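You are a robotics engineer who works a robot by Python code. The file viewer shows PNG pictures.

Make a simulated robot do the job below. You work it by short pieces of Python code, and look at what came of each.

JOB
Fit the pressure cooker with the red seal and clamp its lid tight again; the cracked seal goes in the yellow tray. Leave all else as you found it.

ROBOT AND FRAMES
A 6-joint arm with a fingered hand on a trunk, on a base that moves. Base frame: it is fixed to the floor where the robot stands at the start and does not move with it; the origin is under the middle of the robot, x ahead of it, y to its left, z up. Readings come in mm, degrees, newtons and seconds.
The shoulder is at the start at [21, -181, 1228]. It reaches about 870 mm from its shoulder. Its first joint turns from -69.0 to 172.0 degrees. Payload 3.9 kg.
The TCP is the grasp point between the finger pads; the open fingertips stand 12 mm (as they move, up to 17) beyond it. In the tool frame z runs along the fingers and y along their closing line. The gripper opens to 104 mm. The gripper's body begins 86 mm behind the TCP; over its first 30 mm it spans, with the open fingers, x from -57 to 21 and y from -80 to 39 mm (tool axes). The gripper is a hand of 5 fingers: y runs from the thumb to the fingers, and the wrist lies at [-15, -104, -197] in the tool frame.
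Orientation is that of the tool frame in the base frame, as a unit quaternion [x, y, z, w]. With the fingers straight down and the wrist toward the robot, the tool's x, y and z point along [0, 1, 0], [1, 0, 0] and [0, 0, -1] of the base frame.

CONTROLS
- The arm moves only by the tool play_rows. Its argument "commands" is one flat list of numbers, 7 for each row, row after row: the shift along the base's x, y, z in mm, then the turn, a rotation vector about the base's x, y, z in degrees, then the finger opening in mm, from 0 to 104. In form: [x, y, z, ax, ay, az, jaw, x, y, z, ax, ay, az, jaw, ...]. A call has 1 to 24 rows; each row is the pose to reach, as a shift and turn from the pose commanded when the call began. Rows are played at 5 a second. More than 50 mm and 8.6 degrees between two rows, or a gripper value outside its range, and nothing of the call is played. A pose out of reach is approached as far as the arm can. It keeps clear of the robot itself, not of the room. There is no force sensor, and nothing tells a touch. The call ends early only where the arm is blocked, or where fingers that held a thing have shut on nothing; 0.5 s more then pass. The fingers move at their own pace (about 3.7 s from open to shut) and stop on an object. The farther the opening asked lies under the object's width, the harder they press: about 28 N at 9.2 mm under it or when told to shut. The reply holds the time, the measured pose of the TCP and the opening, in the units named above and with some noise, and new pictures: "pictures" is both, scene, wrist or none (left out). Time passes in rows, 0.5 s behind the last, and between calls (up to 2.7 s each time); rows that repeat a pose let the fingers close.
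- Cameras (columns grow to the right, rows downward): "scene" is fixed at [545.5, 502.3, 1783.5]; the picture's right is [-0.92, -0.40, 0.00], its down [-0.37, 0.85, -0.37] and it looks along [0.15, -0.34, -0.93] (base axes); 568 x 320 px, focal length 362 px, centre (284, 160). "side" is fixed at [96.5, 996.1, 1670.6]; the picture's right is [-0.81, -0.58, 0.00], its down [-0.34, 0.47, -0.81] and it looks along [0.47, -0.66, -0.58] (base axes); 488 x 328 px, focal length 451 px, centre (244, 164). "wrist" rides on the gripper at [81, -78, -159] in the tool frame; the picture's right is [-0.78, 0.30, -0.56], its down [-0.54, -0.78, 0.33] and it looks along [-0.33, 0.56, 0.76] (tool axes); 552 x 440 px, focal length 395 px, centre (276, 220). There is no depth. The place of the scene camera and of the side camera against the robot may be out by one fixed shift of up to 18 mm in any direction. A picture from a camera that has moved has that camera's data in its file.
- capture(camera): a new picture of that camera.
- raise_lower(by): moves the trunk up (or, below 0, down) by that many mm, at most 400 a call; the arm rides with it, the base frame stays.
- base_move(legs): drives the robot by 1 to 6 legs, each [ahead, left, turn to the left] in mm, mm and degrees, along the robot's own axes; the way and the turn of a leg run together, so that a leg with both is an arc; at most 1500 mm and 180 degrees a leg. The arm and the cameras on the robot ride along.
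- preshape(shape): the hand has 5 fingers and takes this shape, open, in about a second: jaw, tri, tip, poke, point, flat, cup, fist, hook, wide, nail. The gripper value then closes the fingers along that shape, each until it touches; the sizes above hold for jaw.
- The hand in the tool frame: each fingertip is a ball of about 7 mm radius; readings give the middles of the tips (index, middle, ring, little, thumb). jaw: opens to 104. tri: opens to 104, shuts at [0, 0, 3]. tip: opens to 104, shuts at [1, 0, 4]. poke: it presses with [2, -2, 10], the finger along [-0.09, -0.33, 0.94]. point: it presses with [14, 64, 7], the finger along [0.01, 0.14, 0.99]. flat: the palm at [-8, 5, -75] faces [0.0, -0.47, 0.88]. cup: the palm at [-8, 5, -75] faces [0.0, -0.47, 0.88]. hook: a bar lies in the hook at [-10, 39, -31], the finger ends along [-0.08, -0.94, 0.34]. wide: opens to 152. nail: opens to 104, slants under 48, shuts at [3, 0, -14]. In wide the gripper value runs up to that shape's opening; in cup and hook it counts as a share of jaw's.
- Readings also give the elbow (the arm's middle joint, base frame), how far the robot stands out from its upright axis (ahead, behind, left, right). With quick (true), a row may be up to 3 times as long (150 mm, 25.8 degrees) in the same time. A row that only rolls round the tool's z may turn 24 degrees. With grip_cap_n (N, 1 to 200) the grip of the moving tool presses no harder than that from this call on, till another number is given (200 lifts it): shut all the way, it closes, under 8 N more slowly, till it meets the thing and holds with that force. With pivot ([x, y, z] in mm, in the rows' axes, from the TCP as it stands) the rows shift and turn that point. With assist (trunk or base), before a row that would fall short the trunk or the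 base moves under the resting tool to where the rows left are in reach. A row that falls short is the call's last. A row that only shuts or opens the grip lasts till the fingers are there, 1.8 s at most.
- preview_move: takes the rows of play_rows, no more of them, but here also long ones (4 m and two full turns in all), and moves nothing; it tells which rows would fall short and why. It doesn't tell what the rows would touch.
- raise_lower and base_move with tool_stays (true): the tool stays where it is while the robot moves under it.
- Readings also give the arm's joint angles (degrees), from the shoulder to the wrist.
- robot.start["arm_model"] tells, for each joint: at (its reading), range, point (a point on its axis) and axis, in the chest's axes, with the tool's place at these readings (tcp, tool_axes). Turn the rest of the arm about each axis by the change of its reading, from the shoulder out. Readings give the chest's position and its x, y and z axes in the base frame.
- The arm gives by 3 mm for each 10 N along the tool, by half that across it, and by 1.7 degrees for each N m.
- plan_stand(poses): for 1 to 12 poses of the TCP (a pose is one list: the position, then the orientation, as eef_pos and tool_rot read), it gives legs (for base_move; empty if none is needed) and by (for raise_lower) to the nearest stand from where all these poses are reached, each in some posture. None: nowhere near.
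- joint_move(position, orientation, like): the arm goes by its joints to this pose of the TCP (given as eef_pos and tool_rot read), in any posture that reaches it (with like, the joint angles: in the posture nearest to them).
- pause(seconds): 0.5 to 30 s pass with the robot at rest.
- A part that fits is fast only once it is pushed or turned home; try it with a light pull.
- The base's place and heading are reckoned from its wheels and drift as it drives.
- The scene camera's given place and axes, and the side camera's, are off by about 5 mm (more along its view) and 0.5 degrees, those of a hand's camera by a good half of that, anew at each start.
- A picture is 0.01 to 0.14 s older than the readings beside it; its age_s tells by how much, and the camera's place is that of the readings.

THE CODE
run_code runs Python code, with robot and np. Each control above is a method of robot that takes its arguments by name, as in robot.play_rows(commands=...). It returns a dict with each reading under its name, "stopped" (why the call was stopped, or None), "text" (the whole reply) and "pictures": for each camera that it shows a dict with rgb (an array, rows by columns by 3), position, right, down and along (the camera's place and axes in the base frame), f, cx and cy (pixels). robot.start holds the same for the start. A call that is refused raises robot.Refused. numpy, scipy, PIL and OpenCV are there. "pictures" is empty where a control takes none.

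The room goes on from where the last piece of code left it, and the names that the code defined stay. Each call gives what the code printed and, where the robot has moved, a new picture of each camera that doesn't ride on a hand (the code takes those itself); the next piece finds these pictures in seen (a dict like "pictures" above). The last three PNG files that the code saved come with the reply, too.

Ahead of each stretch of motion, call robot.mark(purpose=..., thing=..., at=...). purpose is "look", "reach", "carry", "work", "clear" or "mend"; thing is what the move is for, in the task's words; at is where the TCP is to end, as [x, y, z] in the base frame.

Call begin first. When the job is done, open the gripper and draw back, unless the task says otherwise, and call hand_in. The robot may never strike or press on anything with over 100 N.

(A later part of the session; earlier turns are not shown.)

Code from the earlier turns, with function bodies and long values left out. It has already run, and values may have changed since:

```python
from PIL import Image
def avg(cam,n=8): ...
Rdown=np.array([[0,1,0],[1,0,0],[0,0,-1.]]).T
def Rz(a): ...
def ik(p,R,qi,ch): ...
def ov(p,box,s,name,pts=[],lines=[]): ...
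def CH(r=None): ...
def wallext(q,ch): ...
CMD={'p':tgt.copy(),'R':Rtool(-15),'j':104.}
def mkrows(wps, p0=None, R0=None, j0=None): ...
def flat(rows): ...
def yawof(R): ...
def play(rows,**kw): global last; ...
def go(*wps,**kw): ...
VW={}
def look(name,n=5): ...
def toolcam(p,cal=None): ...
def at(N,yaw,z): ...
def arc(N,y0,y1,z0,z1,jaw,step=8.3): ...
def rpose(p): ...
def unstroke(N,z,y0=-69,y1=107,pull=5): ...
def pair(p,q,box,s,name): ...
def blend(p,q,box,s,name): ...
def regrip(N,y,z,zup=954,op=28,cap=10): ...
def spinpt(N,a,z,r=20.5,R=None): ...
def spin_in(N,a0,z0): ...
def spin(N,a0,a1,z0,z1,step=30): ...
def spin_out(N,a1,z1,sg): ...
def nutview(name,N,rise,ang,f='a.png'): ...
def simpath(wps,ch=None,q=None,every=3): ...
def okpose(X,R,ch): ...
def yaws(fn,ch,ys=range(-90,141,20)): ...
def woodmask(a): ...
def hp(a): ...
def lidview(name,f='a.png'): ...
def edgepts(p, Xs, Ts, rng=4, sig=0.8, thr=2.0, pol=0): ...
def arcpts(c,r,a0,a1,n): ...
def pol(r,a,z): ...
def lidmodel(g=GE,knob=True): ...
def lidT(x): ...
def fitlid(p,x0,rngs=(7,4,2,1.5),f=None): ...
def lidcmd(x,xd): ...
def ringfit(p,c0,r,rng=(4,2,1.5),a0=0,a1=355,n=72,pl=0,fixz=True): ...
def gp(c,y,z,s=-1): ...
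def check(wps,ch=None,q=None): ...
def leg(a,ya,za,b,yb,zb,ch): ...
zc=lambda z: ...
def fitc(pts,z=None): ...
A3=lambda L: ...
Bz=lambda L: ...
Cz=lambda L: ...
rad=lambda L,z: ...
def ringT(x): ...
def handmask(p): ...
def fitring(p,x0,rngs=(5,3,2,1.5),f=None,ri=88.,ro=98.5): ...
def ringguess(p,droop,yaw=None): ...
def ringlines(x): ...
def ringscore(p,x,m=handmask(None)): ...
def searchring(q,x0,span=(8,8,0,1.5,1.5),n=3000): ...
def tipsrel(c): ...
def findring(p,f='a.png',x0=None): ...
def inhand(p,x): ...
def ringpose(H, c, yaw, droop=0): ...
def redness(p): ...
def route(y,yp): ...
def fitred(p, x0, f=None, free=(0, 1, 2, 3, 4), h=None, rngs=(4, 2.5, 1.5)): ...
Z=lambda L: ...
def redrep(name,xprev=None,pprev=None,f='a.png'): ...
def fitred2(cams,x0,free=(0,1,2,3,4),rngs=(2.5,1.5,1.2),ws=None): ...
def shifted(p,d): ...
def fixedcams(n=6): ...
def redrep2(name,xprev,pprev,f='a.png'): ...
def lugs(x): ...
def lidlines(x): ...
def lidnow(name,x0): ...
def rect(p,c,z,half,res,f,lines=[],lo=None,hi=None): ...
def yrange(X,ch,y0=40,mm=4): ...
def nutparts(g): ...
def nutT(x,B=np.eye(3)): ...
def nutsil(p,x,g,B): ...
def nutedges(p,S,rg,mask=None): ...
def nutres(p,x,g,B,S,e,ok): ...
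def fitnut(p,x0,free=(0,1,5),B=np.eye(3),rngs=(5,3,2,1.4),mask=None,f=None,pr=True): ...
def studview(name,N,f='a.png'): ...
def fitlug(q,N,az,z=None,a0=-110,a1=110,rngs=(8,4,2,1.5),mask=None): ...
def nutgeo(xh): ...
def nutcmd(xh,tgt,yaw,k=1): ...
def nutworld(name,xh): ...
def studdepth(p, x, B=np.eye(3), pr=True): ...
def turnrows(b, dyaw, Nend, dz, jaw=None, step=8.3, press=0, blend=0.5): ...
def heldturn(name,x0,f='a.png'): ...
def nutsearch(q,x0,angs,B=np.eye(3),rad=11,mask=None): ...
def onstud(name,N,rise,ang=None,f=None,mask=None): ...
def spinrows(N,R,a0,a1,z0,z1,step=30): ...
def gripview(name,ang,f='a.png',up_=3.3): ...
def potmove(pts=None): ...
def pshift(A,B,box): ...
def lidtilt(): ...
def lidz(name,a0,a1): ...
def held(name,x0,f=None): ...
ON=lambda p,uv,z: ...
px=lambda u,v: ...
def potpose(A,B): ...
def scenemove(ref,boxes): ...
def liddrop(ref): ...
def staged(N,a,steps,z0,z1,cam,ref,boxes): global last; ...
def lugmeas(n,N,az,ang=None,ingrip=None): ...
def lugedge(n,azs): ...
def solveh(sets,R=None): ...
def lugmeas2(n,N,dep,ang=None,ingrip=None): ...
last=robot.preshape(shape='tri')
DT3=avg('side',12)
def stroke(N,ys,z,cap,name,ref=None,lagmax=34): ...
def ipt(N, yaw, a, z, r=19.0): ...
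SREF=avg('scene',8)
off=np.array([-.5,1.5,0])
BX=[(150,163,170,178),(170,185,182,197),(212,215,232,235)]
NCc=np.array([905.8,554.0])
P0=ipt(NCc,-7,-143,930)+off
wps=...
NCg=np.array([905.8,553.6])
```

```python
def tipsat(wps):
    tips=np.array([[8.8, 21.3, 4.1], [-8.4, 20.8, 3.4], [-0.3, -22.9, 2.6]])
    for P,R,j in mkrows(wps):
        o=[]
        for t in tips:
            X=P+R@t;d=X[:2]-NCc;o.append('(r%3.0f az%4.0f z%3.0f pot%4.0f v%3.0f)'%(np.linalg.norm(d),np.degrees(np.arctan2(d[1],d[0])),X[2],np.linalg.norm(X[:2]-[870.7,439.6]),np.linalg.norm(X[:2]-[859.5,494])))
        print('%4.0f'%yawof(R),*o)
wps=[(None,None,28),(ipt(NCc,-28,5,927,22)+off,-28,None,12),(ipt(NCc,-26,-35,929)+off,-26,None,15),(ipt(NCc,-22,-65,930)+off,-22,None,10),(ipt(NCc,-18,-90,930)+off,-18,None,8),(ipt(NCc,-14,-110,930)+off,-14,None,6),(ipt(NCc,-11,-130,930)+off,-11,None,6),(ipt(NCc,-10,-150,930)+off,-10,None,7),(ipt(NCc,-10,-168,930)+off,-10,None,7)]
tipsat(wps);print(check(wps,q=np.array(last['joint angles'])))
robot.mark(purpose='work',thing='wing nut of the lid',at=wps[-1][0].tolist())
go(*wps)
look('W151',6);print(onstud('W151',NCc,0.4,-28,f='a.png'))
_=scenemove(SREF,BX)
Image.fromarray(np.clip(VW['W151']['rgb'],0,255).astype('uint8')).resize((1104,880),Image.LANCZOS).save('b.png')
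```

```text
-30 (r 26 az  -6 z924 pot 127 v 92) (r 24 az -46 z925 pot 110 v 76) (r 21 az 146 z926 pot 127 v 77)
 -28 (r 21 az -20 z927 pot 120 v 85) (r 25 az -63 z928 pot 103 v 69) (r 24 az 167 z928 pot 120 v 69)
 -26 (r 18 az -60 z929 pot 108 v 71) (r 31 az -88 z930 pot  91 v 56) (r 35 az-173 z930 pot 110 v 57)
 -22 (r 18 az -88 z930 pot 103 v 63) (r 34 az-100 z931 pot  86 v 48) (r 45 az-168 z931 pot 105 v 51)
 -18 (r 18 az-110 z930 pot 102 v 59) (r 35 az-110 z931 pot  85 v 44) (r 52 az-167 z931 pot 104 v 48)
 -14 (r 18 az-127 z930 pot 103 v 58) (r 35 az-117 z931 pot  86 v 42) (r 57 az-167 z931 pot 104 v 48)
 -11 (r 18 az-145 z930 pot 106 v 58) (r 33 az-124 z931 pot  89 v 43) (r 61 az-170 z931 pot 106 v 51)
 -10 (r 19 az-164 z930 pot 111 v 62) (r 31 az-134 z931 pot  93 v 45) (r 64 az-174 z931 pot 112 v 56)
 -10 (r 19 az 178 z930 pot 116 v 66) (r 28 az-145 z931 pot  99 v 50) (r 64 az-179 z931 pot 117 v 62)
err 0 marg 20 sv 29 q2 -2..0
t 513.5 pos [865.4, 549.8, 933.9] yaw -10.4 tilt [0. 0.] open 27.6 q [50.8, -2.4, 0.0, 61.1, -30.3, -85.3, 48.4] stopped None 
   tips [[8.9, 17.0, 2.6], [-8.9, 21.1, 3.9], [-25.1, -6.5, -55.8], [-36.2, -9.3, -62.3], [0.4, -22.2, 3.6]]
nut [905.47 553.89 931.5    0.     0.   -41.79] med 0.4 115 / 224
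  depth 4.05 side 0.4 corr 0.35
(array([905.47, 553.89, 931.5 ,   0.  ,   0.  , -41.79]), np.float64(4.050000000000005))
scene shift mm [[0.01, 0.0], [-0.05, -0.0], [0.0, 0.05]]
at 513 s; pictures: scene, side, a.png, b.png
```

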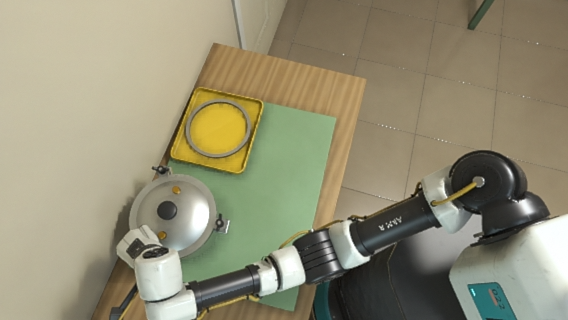

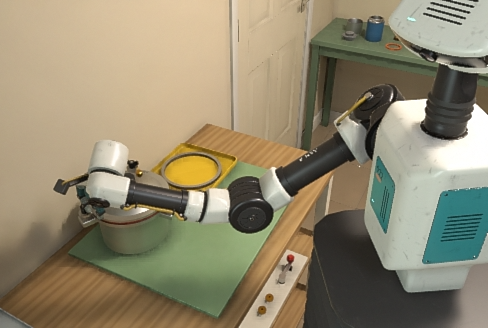

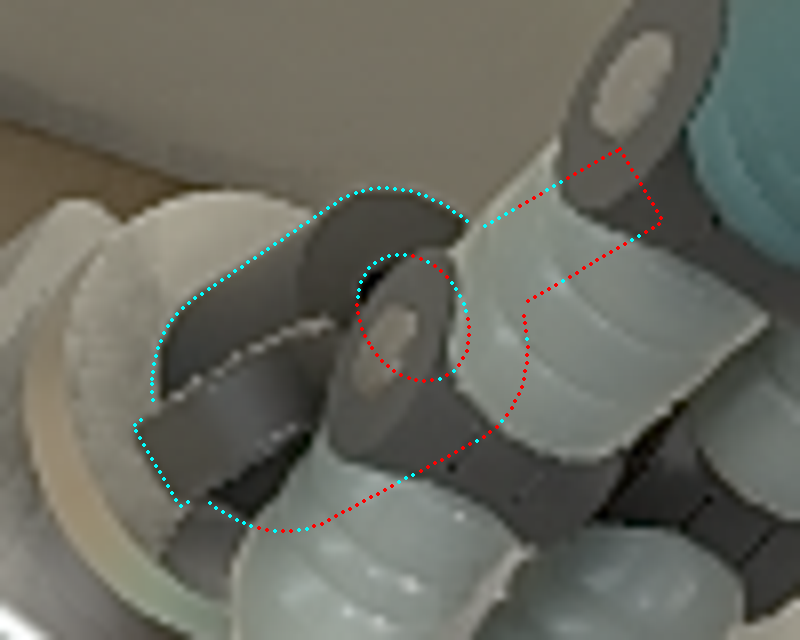

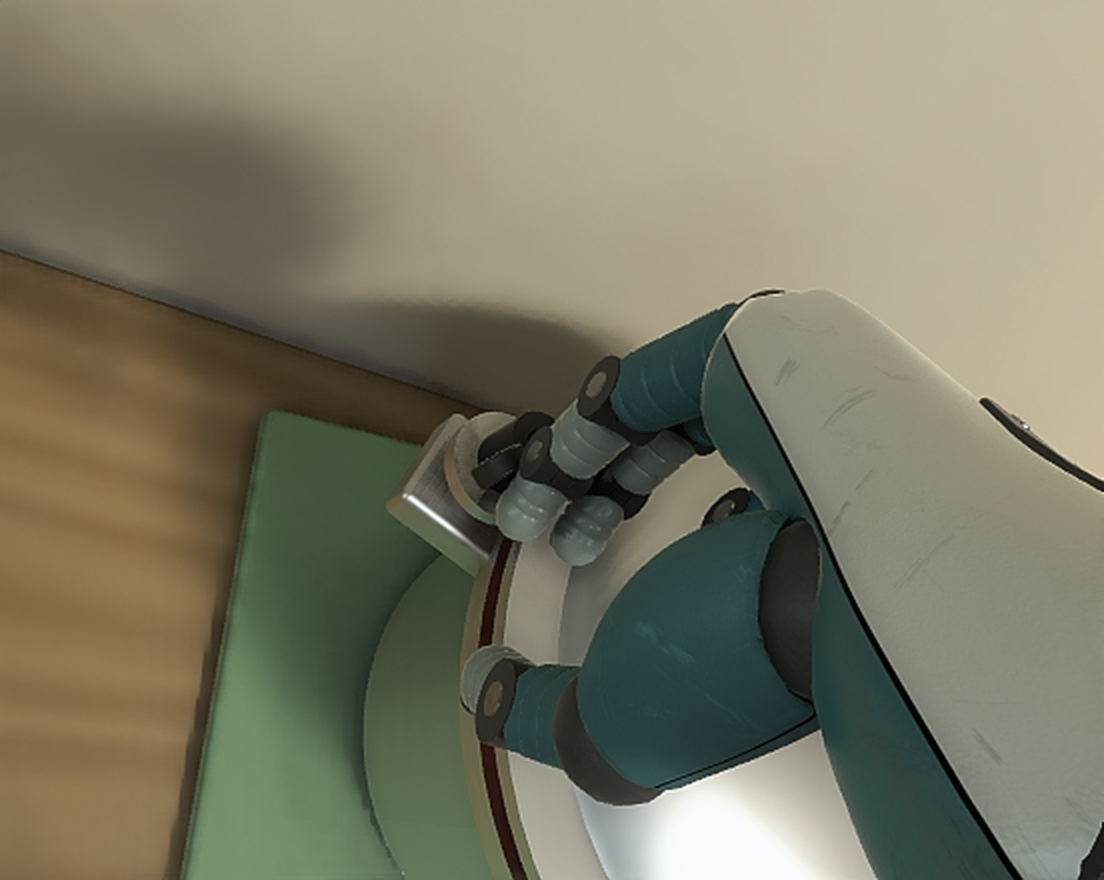

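```python
P0=CMD['p'].copy()
w1=[(P0+[-3,-3,12],-8,None,14),(P0+[2,-3,25],-2,None,14),(ipt(NCc,34,-30,954,20),34,None,14),(ipt(NCc,40,-36,941,20),40,None,14)]
w2=[(ipt(NCc,40,-38,930,20),40,None,8),(ipt(NCc,28,-45,929.5,19.5),28,None,8),(ipt(NCc,15,-52,929.5,19.5),15,None,8),(ipt(NCc,7,-62,929.5,19.5),7,None,8),(ipt(NCc,0,-75,929.5,19.5),0,None,8),(ipt(NCc,0,-95,929.5,19.5),0,None,8),(ipt(NCc,3,-115,929.5,19.5),3,None,8),(ipt(NCc,6,-134,929.5,19.5),6,None,8)]
tipsat(w1+w2);print(check(w1+w2,q=np.array(last['joint angles'])))
robot.mark(purpose='reach',thing='wing nut of the lid',at=w1[-1][0].tolist())
go(*w1)
look('W152',6);print(onstud('W152',NCc,0.2,-42,f='a.png'))
Image.fromarray(np.clip(VW['W152']['rgb'],0,255).astype('uint8')).resize((1104,880),Image.LANCZOS).save('b.png')
```

```text
-8 (r 22 az-176 z942 pot 114 v 63) (r 31 az-144 z943 pot  96 v 47) (r 68 az-176 z943 pot 115 v 59)
  -2 (r 18 az 178 z955 pot 116 v 67) (r 25 az-140 z956 pot  99 v 51) (r 63 az-174 z956 pot 111 v 56)
   5 (r 10 az 172 z955 pot 118 v 71) (r 18 az-119 z955 pot 102 v 58) (r 54 az-168 z956 pot 104 v 49)
  12 (r  3 az 138 z954 pot 121 v 76) (r 15 az -85 z955 pot 106 v 65) (r 46 az-159 z956 pot  98 v 43)
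  20 (r  6 az  18 z954 pot 123 v 81) (r 18 az -53 z955 pot 110 v 73) (r 39 az-147 z956 pot  93 v 41)
  27 (r 13 az   8 z954 pot 126 v 86) (r 25 az -34 z955 pot 115 v 81) (r 34 az-130 z956 pot  89 v 41)
  34 (r 20 az   4 z954 pot 128 v 91) (r 32 az -24 z955 pot 120 v 89) (r 33 az-110 z955 pot  87 v 46)
  40 (r 20 az   4 z941 pot 128 v 91) (r 33 az -21 z942 pot 122 v 91) (r 35 az-103 z942 pot  85 v 47)
  40 (r 20 az   3 z935 pot 128 v 90) (r 33 az -22 z936 pot 122 v 91) (r 35 az-103 z937 pot  85 v 46)
  40 (r 20 az   2 z930 pot 128 v 90) (r 33 az -22 z931 pot 121 v 91) (r 35 az-103 z931 pot  84 v 46)
  34 (r 20 az  -7 z930 pot 125 v 88) (r 33 az -30 z930 pot 117 v 87) (r 37 az-109 z931 pot  83 v 43)
  28 (r 20 az -17 z929 pot 121 v 85) (r 34 az -38 z930 pot 112 v 83) (r 38 az-115 z931 pot  82 v 40)
  22 (r 20 az -26 z929 pot 118 v 82) (r 34 az -47 z930 pot 107 v 78) (r 39 az-121 z931 pot  82 v 37)
  15 (r 20 az -36 z929 pot 115 v 79) (r 35 az -55 z930 pot 102 v 73) (r 40 az-127 z931 pot  83 v 36)
   7 (r 20 az -54 z929 pot 109 v 73) (r 36 az -68 z930 pot  94 v 65) (r 44 az-136 z931 pot  84 v 33)
  -0 (r 20 az -74 z929 pot 104 v 66) (r 36 az -82 z930 pot  88 v 56) (r 48 az-144 z931 pot  86 v 33)
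  -0 (r 20 az -94 z929 pot 101 v 60) (r 37 az -93 z930 pot  84 v 50) (r 54 az-148 z931 pot  86 v 31)
   3 (r 19 az-111 z929 pot 100 v 57) (r 36 az-101 z930 pot  84 v 47) (r 59 az-150 z931 pot  86 v 31)
   6 (r 19 az-127 z929 pot 102 v 56) (r 34 az-108 z930 pot  85 v 45) (r 62 az-152 z931 pot  88 v 32)
err 0 marg 21 sv 80 q2 -1..11
t 515.6 pos [915.7, 534.9, 945.4] yaw 39.9 tilt [-0.41 -0.06] open 27.3 q [54.2, 11.6, 0.0, 62.0, 11.0, -77.5, -4.7] stopped None 
   tips [[8.0, 20.6, 4.3], [-8.9, 21.1, 3.9], [-25.1, -6.5, -55.8], [-36.2, -9.3, -62.3], [0.4, -22.2, 3.6]]
nut [905.73 553.38 931.3    0.     0.   -41.66] med 0.22 241 / 270
  depth 0.40 side -0.1 corr 0.97
(array([905.73, 553.38, 931.3 ,   0.  ,   0.  , -41.66]), np.float64(0.4000000000000017))
at 516 s; pictures: scene, side, a.png, b.png
```

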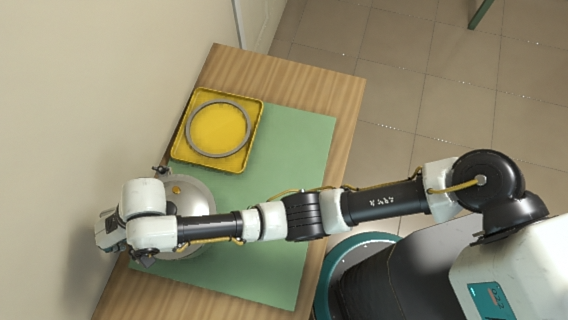

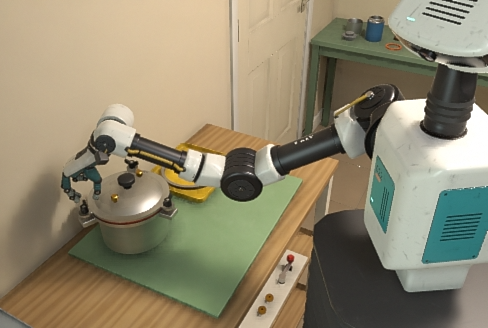

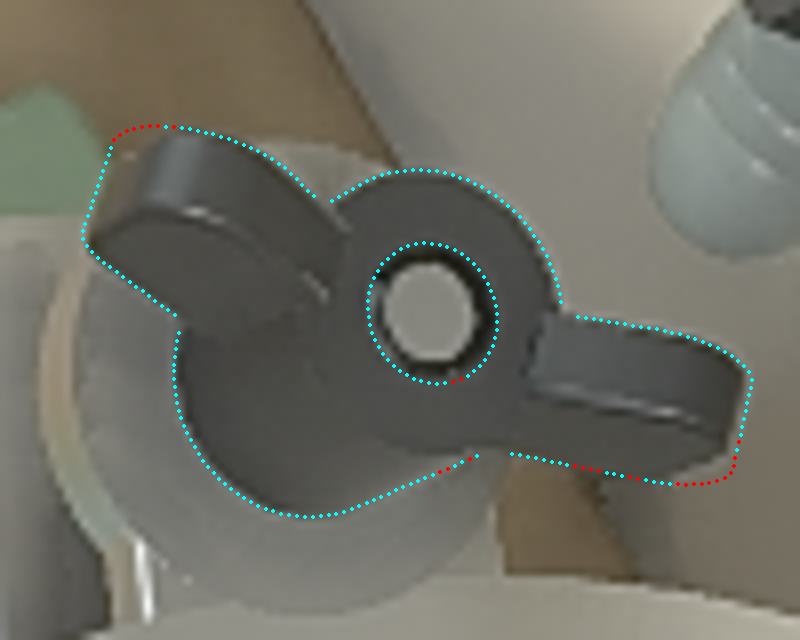

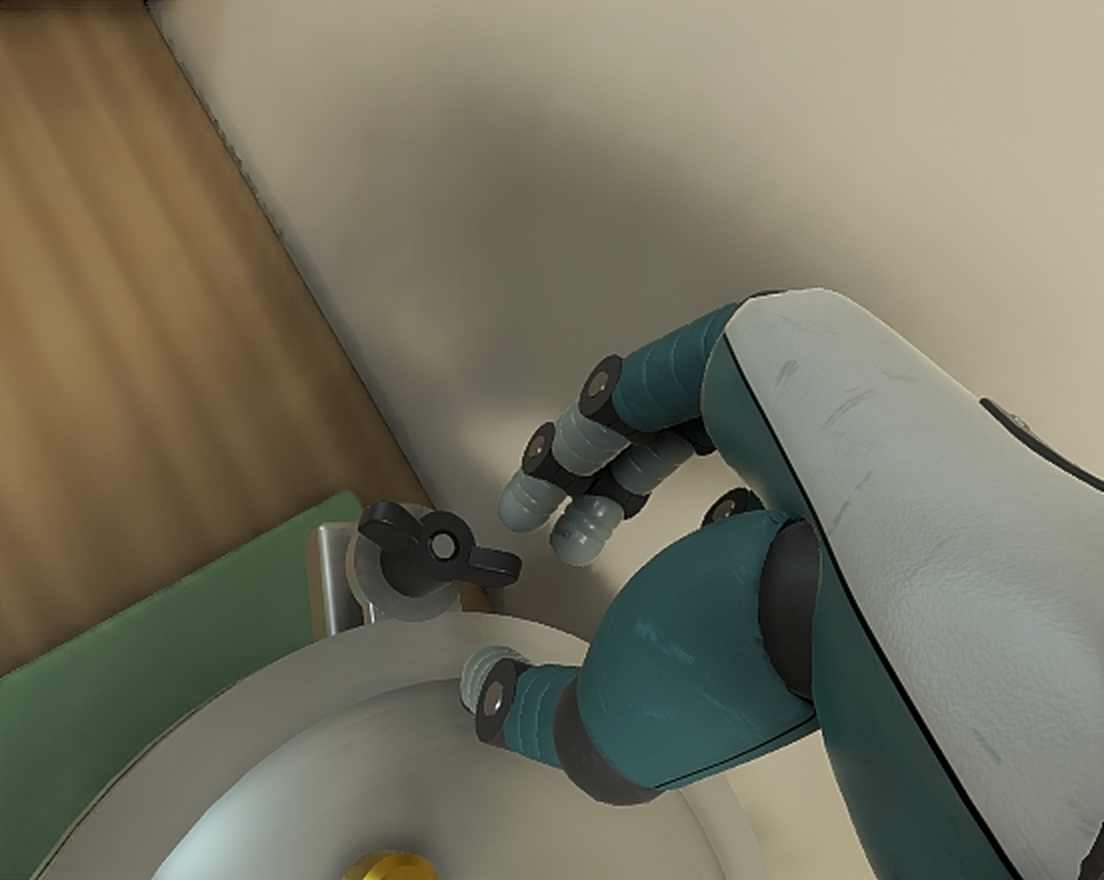

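```python
robot.mark(purpose='work',thing='wing nut of the lid',at=w2[-1][0].tolist())
go(*w2)
look('W153',6);print(onstud('W153',NCc,0.0,22,f='a.png'))
_=scenemove(SREF,BX)
Image.fromarray(np.clip(VW['W153']['rgb'],0,255).astype('uint8')).resize((1104,880),Image.LANCZOS).save('b.png')
```

```text
t 518.3 pos [874.6, 526.9, 933.5] yaw 5.7 tilt [ 0.08 -0.08] open 28.3 q [46.5, 2.8, 0.0, 70.9, -17.8, -83.4, 30.6] stopped None 
   tips [[9.1, 19.5, 4.2], [-8.9, 21.1, 3.9], [-25.1, -6.5, -55.8], [-36.2, -9.3, -62.3], [0.4, -22.2, 3.6]]
nut [905.73 554.17 931.1    0.     0.    25.83] med 0.22 240 / 260
  depth 0.00 side -0.0 corr 0.97
(array([905.73, 554.17, 931.1 ,   0.  ,   0.  ,  25.83]), np.float64(1.3322676295501878e-15))
scene shift mm [[0.03, -0.02], [-0.03, -0.03], [0.0, 0.01]]
at 518 s; pictures: scene, side, a.png, b.png
```

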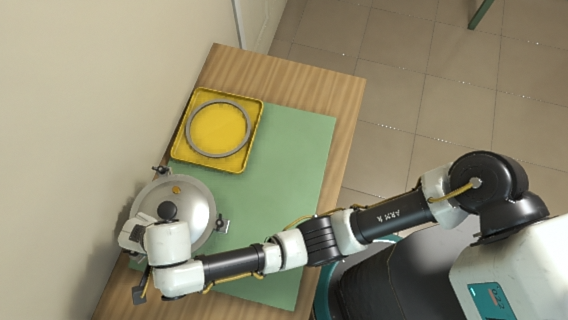

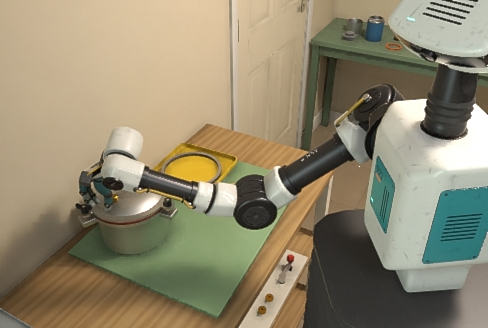

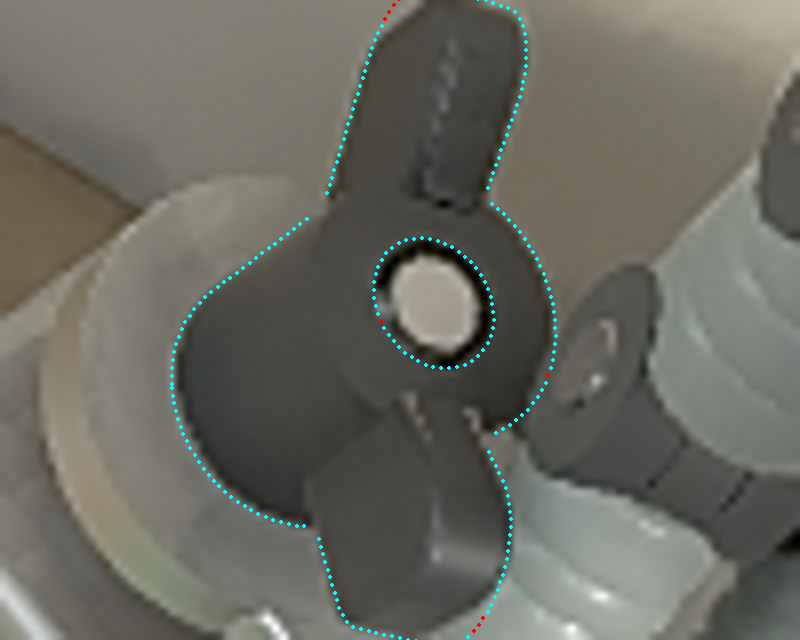

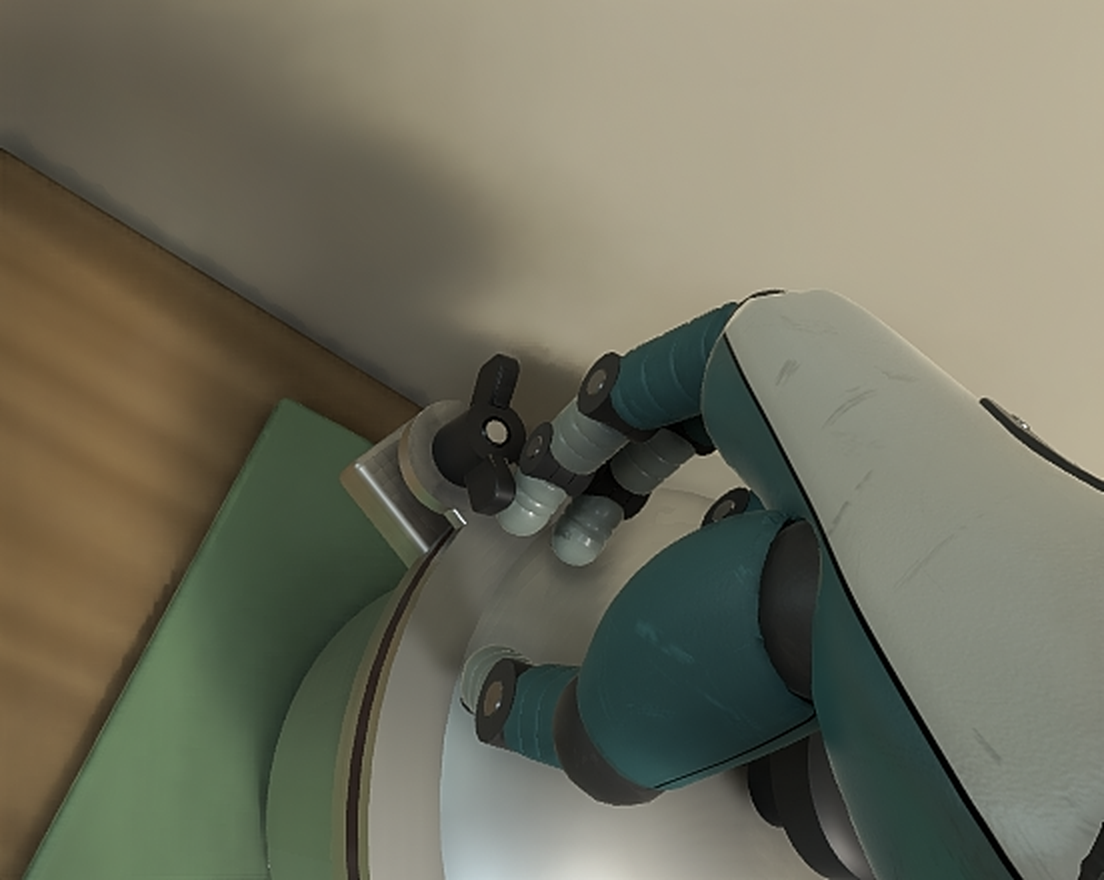

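```python
NCg=np.array([905.9,553.4])
P0=CMD['p'].copy()
wps=[(P0+[2,-2,12],9,None,14),(P0+[8,2,24],17,None,14),([NCg[0],NCg[1],955],74,None,14),(at(NCg,82,940),82,None,20),(at(NCg,82,928.5),None,None,7)]
print(check(wps,q=np.array(last['joint angles'])));t=robot.preview_move(commands=flat(mkrows(wps)))['text'];print(t)
q=np.array(last['joint angles'])
for P,R,j in mkrows(wps):
    q=ik(P,R,q,CH())[0]
print(wallext(q,CH()))
if t.startswith('every'):
    robot.mark(purpose='reach',thing='wing nut of the lid',at=at(NCg,82,928.5).tolist())
    go(*wps)
    x=gripview('W154',124)
    DC=liddrop(DT3)
```

```text
err 0 marg 27 sv 19 q2 4..14
every row is in reach
fingertips at the last pose, as now bent (base frame): [[898.0, 577.0, 924.0], [916.0, 575.0, 924.0], [928.0, 545.0, 984.0], [939.0, 542.0, 990.0], [901.0, 534.0, 925.0]]
[954, 990, 895, 1012]
t 521.9 pos [906.0, 554.4, 926.8] yaw 82.0 tilt [0. 0.] open 28.5 q [68.8, 14.7, 0.0, 34.0, 35.4, -78.4, -53.7] stopped None 
   tips [[8.3, 21.1, 4.3], [-8.9, 21.1, 3.9], [-25.1, -6.5, -55.8], [-36.2, -9.3, -62.3], [0.4, -22.2, 3.6]]
nut [ -1.69  -1.62   3.3    0.     0.   125.45] med 0.38 235 / 259
  depth -0.15 side -0.0 corr 0.91
WING 27.4 nut at [907.36 552.5  930.1 ] read-cmd [ 1.77 -1.46 -1.7 ]
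('knob', [-0.12, -0.09]) ('valve', [0.15, -0.42]) ('valveB', [0.12, -0.22]) ('nutC', [3.08, -1.05]) ('seal', [0.15, 0.07]) ('foot', [0.23, 0.18])
at 522 s; pictures: scene, side, a.png
```

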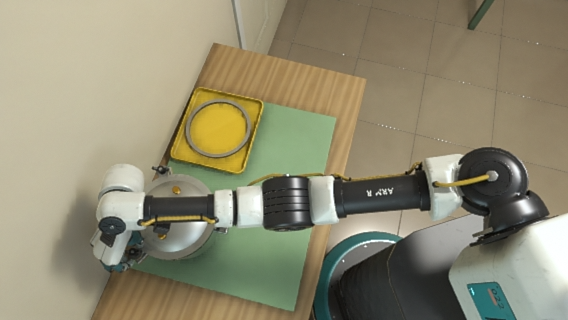

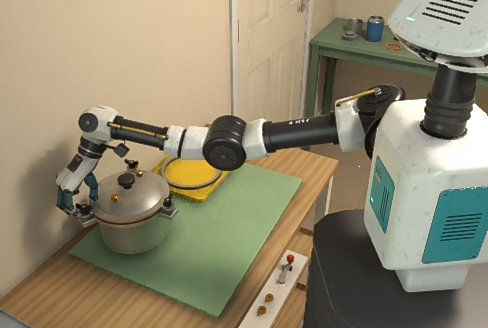

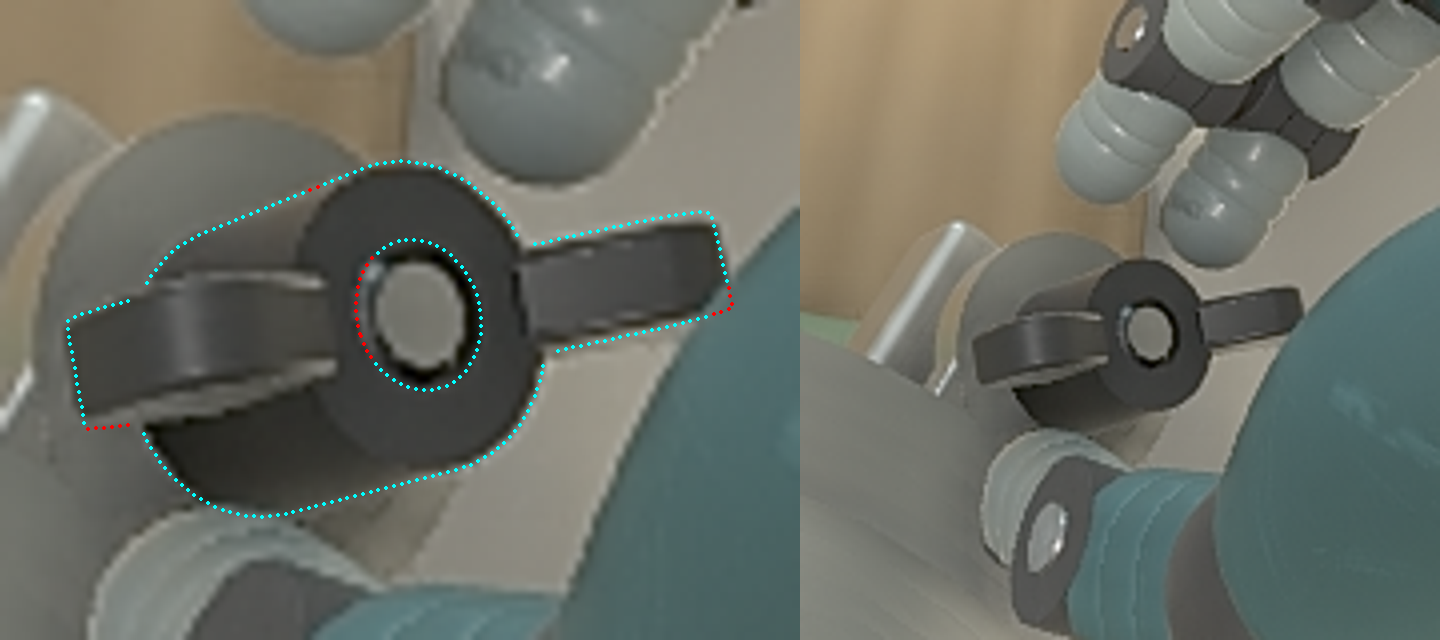

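```python
robot.mark(purpose='work',thing='wing nut of the lid',at=at(NCg,50,928.2).tolist())
go((at(NCg,82,928.2),82,0),grip_cap_n=19)
x=gripview('W155',120,'b.png')
x=stroke(NCg,[62],928.2,19,'W156',DC)
_=scenemove(SREF,BX)
```

```text
t 523.9 pos [904.4, 555.2, 925.7] yaw 82.0 tilt [-0.12 -0.11] open 11.6 q [68.9, 14.6, 0.0, 33.6, 35.3, -78.3, -53.8] stopped None 
   tips [[8.6, 7.3, 3.8], [-9.0, 11.4, 2.0], [-24.3, -7.5, -61.8], [-35.6, -8.3, -67.2], [-0.1, -15.4, 4.2]]
nut [ -0.47  -3.34   3.3    0.     0.   118.55] med 0.21 178 / 257
  depth -0.15 side -0.1 corr 0.95
WING 20.5 nut at [907.65 554.27 929.  ] read-cmd [ 0.17 -0.66 -2.5 ]
t 524.9 pos [904.3, 555.5, 925.8] yaw 61.8 tilt [-0.19 -0.31] open 10.1 q [57.6, 12.7, 0.0, 54.0, 24.9, -77.1, -27.9] stopped None 
   tips [[9.2, 5.6, 1.9], [-8.8, 11.6, 3.0], [-24.2, -5.8, -64.7], [-36.9, -5.9, -70.1], [-0.8, -13.5, 1.7]]
nut [  0.12  -3.76   3.3    0.     0.   119.66] med 0.25 185 / 255
  depth 0.00 side -0.1 corr 0.95
WING 1.5 nut at [907.68 553.85 929.1 ] read-cmd [-0.87 -0.78 -2.4 ]
('knob', [-0.01, 0.05]) ('valve', [0.14, 0.05]) ('valveB', [-0.02, 0.08]) ('nutC', [4.36, -4.43]) ('seal', [0.0, -0.03]) ('foot', [0.15, 0.05])
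scene shift mm [[0.02, 0.02], [-0.06, -0.07], [0.1, 6.83]]
at 525 s; pictures: scene, side, b.png, a.png
```

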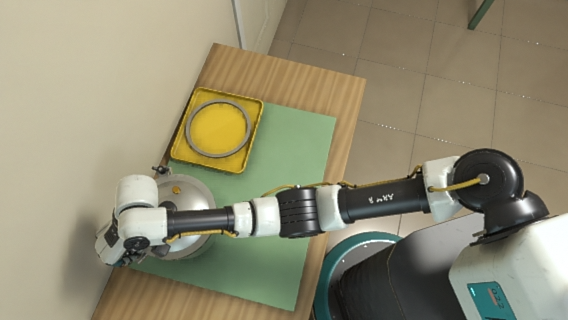

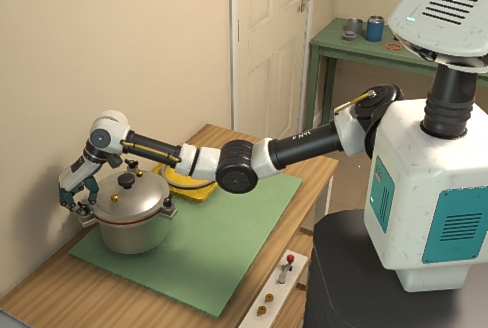

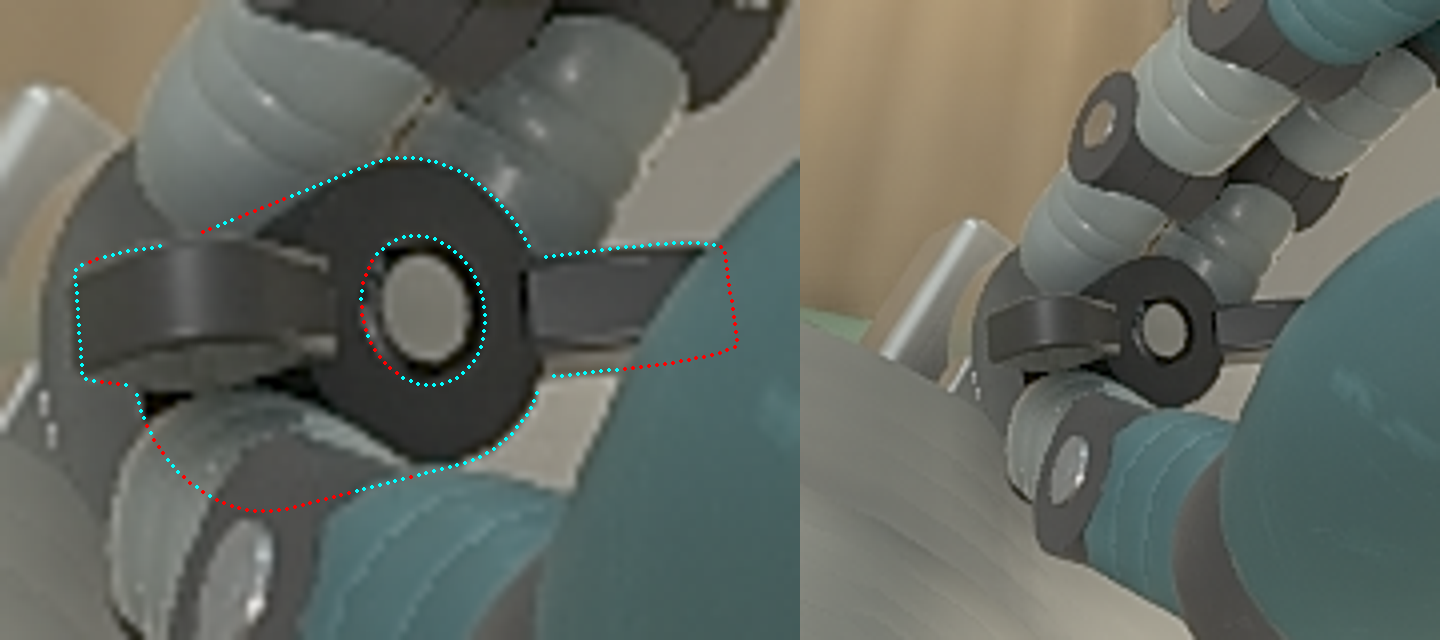

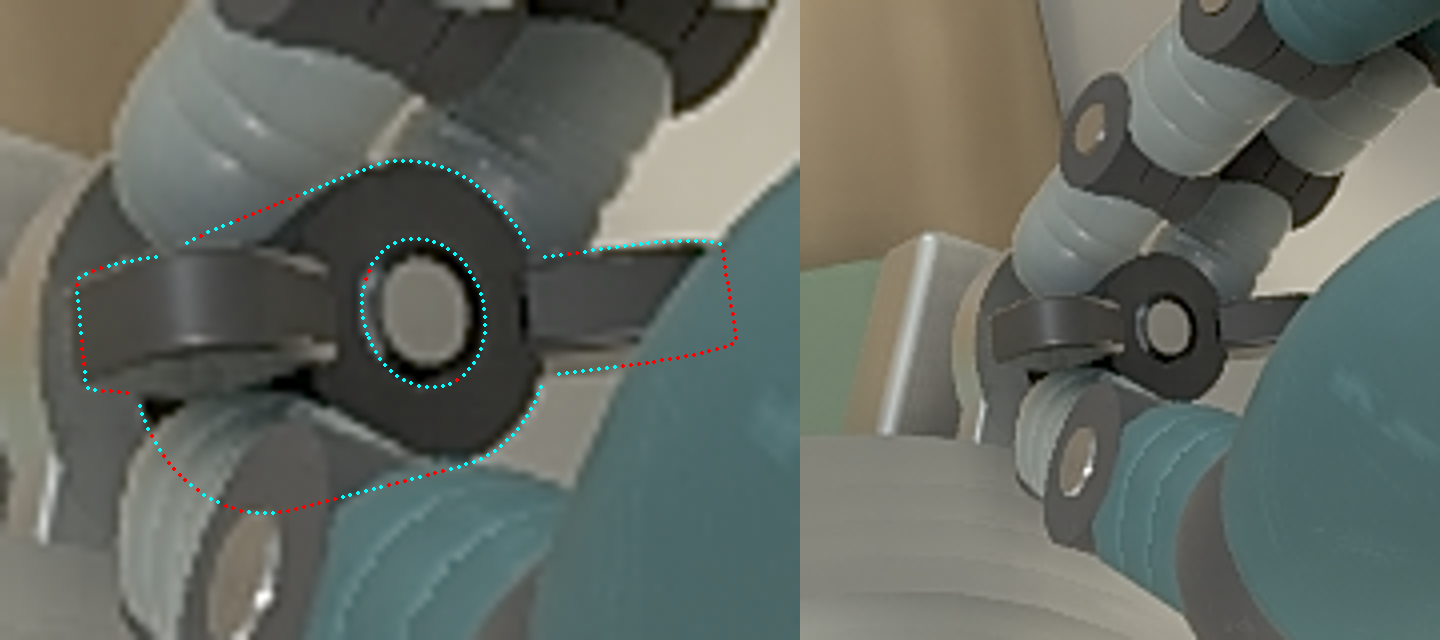

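```python
NCg=np.array([906.3,553.6])
x=stroke(NCg,[44],928.6,19,'W157',DC)
_=scenemove(SREF,BX[:2])
```

```text
t 525.9 pos [904.6, 555.6, 925.8] yaw 44.1 tilt [-0.41 -0.08] open 10.0 q [54.0, 9.6, 0.0, 59.3, 11.9, -74.8, -8.4] stopped None 
   tips [[8.5, 5.1, 3.2], [-8.8, 11.6, 3.0], [-24.2, -5.8, -64.7], [-36.7, -5.4, -69.8], [-0.8, -13.5, 1.7]]
nut [ -0.11  -4.02   3.3    0.     0.   121.4 ] med 0.3 181 / 256
  depth -0.05 side -0.1 corr 0.95
WING 165.5 nut at [907.33 552.64 929.09] read-cmd [-1.89 -0.97 -2.8 ]
('knob', [0.05, 0.07]) ('valve', [-0.09, 0.03]) ('valveB', [-0.02, 0.17]) ('nutC', [0.76, 0.02]) ('seal', [-0.02, -0.05]) ('foot', [-0.01, -0.15])
scene shift mm [[0.0, 0.03], [-0.07, 0.01]]
at 526 s; pictures: scene, side, a.png
```

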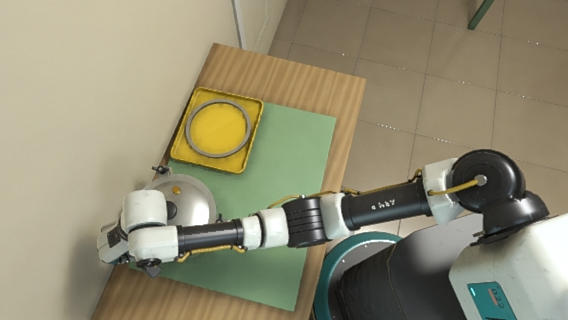

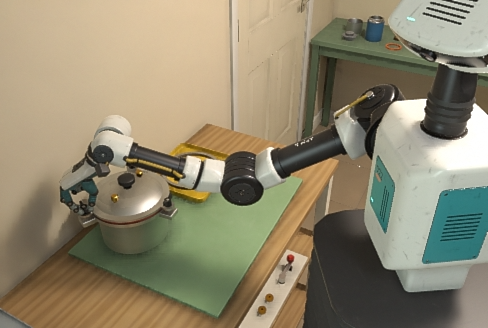

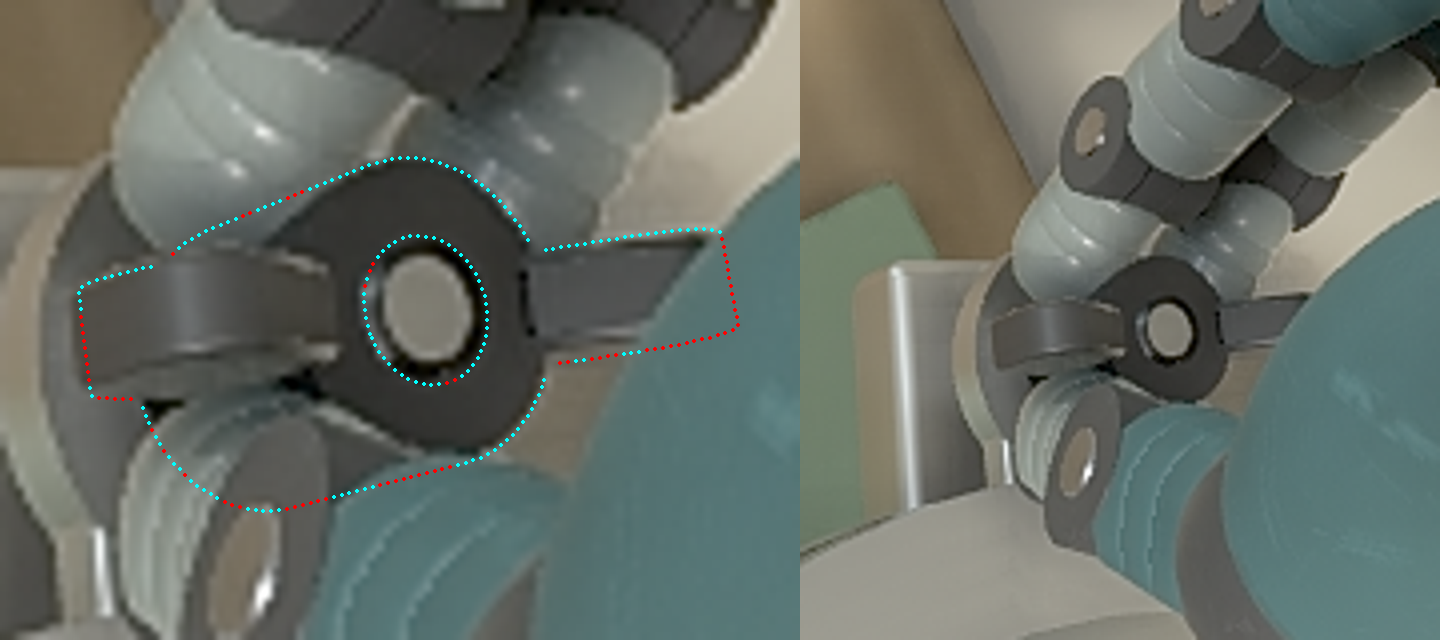

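```python
x=stroke(NCg,[24],928.6,19,'W158',DC)
_=scenemove(SREF,BX[:2])
```

```text
t 527.0 pos [904.2, 556.6, 926.4] yaw 23.9 tilt [0.03 0.25] open 10.5 q [52.4, 5.6, 0.0, 60.1, -4.7, -74.0, 13.6] stopped None 
   tips [[8.8, 7.0, 3.5], [-9.1, 11.7, 1.9], [-24.2, -5.8, -64.7], [-36.7, -5.4, -69.8], [0.2, -13.7, 1.8]]
nut [  0.31  -3.87   3.3    0.     0.   133.44] med 0.3 145 / 255
  depth -0.20 side -0.1 corr 0.93
WING 157.4 nut at [906.05 553.17 929.69] read-cmd [-3.3   0.28 -2.2 ]
('knob', [-0.31, 0.2]) ('valve', [-0.1, 0.09]) ('valveB', [-1.52, 1.2]) ('nutC', [-0.88, 0.54]) ('seal', [-0.09, -0.1]) ('foot', [-0.08, -0.23])
LAG
scene shift mm [[0.02, 0.02], [0.07, 0.02]]
at 527 s; pictures: scene, side, a.png
```

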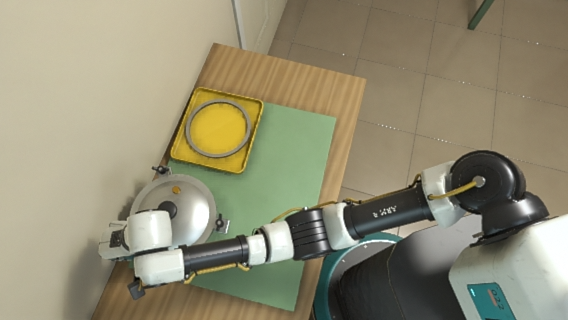

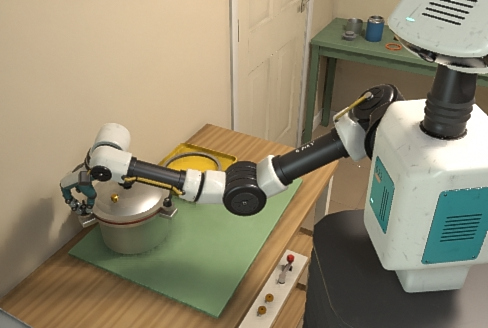

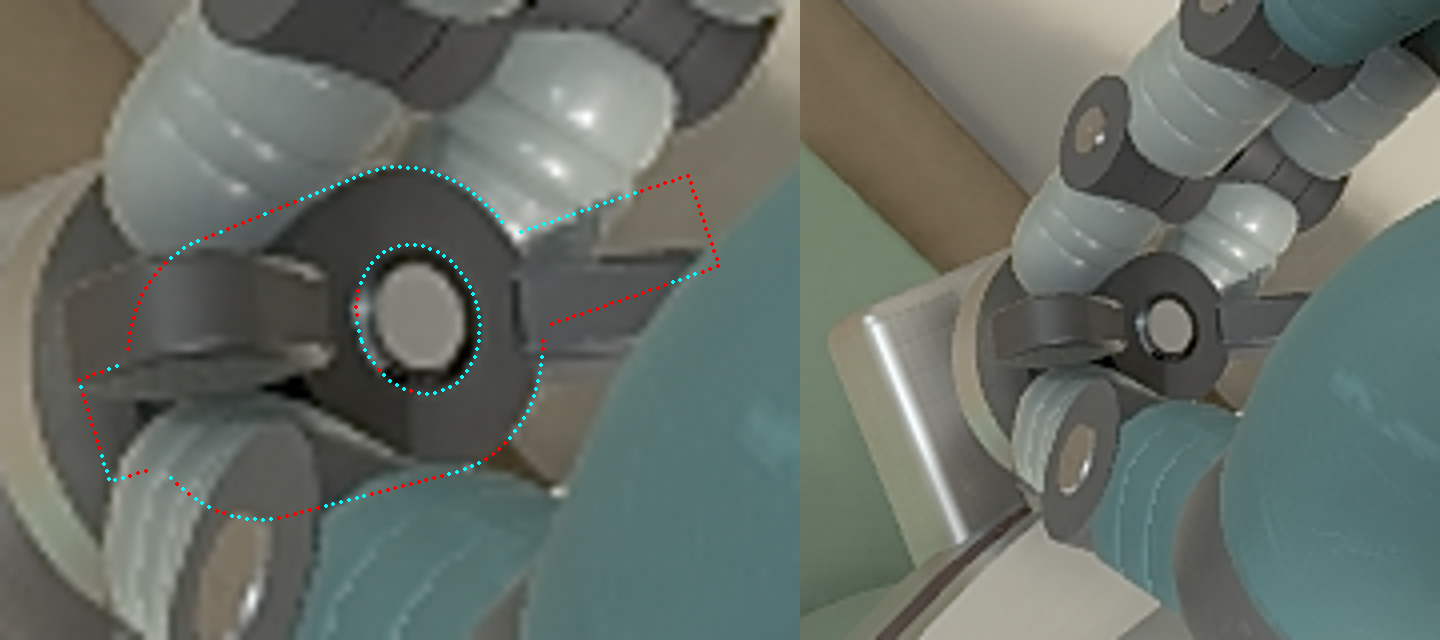

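```python
def gv2(name,x0,f='a.png',new=True):
    p=look(name,10) if new else VW[name];q=toolcam(p)
    x=fitnut(q,np.array(x0,float),B=Rdown,rngs=(2.5,2,1.4),f='');studdepth(q,x,Rdown)
    pos,R=rpose(p);print('WING %.1f lag %.1f'%((yawof(R)+x[5])%180,x[5]-90),'read-cmd',last['eef_pos']-CMD['p'])
    W=Image.new('RGB',(1440,640));W.paste(fitnut.im,(0,0));q2=dict(q);q2['rgb']=255*(q['rgb']/255)**.6;W.paste(ov(q2,(185,215,345,375),4,None),(800,0));W.save(f);return x
x=gv2('W158a',[0,-3.9,3.3,0,0,120],'b.png',new=False)
rows=arc(NCg,24,0,928.6,928.6,0,step=6.5);print(robot.preview_move(commands=flat(rows))['text'][:30])
play(rows,grip_cap_n=19)
x=gv2('W159',x)
_=scenemove(SREF,BX);_=liddrop(DC)
```

```text
nut [  0.24  -3.88   3.3    0.     0.   120.13] med 0.27 159 / 255
  depth -0.25 side -0.1 corr 0.93
WING 144.1 lag 30.1 read-cmd [-3.3   0.28 -2.2 ]
every row is in reach
fingerti
t 528.2 pos [907.5, 556.1, 926.0] yaw 0.3 tilt [-0.24  0.08] open 10.5 q [55.6, 1.7, 0.0, 51.7, -22.0, -75.9, 39.3] stopped None 
   tips [[8.8, 7.0, 3.5], [-8.4, 12.8, 3.4], [-24.2, -5.8, -64.7], [-36.7, -5.4, -69.8], [0.2, -13.7, 1.8]]
nut [  0.62  -3.57   3.3    0.     0.   120.29] med 0.31 171 / 255
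  depth -0.30 side 0.1 corr 0.94
WING 120.5 lag 30.3 read-cmd [-1.   0.5 -2.6]
scene shift mm [[0.71, -1.14], [0.27, -0.39], [-0.6, 0.47]]
('knob', [-0.47, -2.27]) ('valve', [-0.81, -0.17]) ('valveB', [0.37, 0.06]) ('nutC', [4.07, -2.11]) ('seal', [0.46, -0.72]) ('foot', [-0.36, -0.73])
at 528 s; pictures: scene, side, b.png, a.png
```

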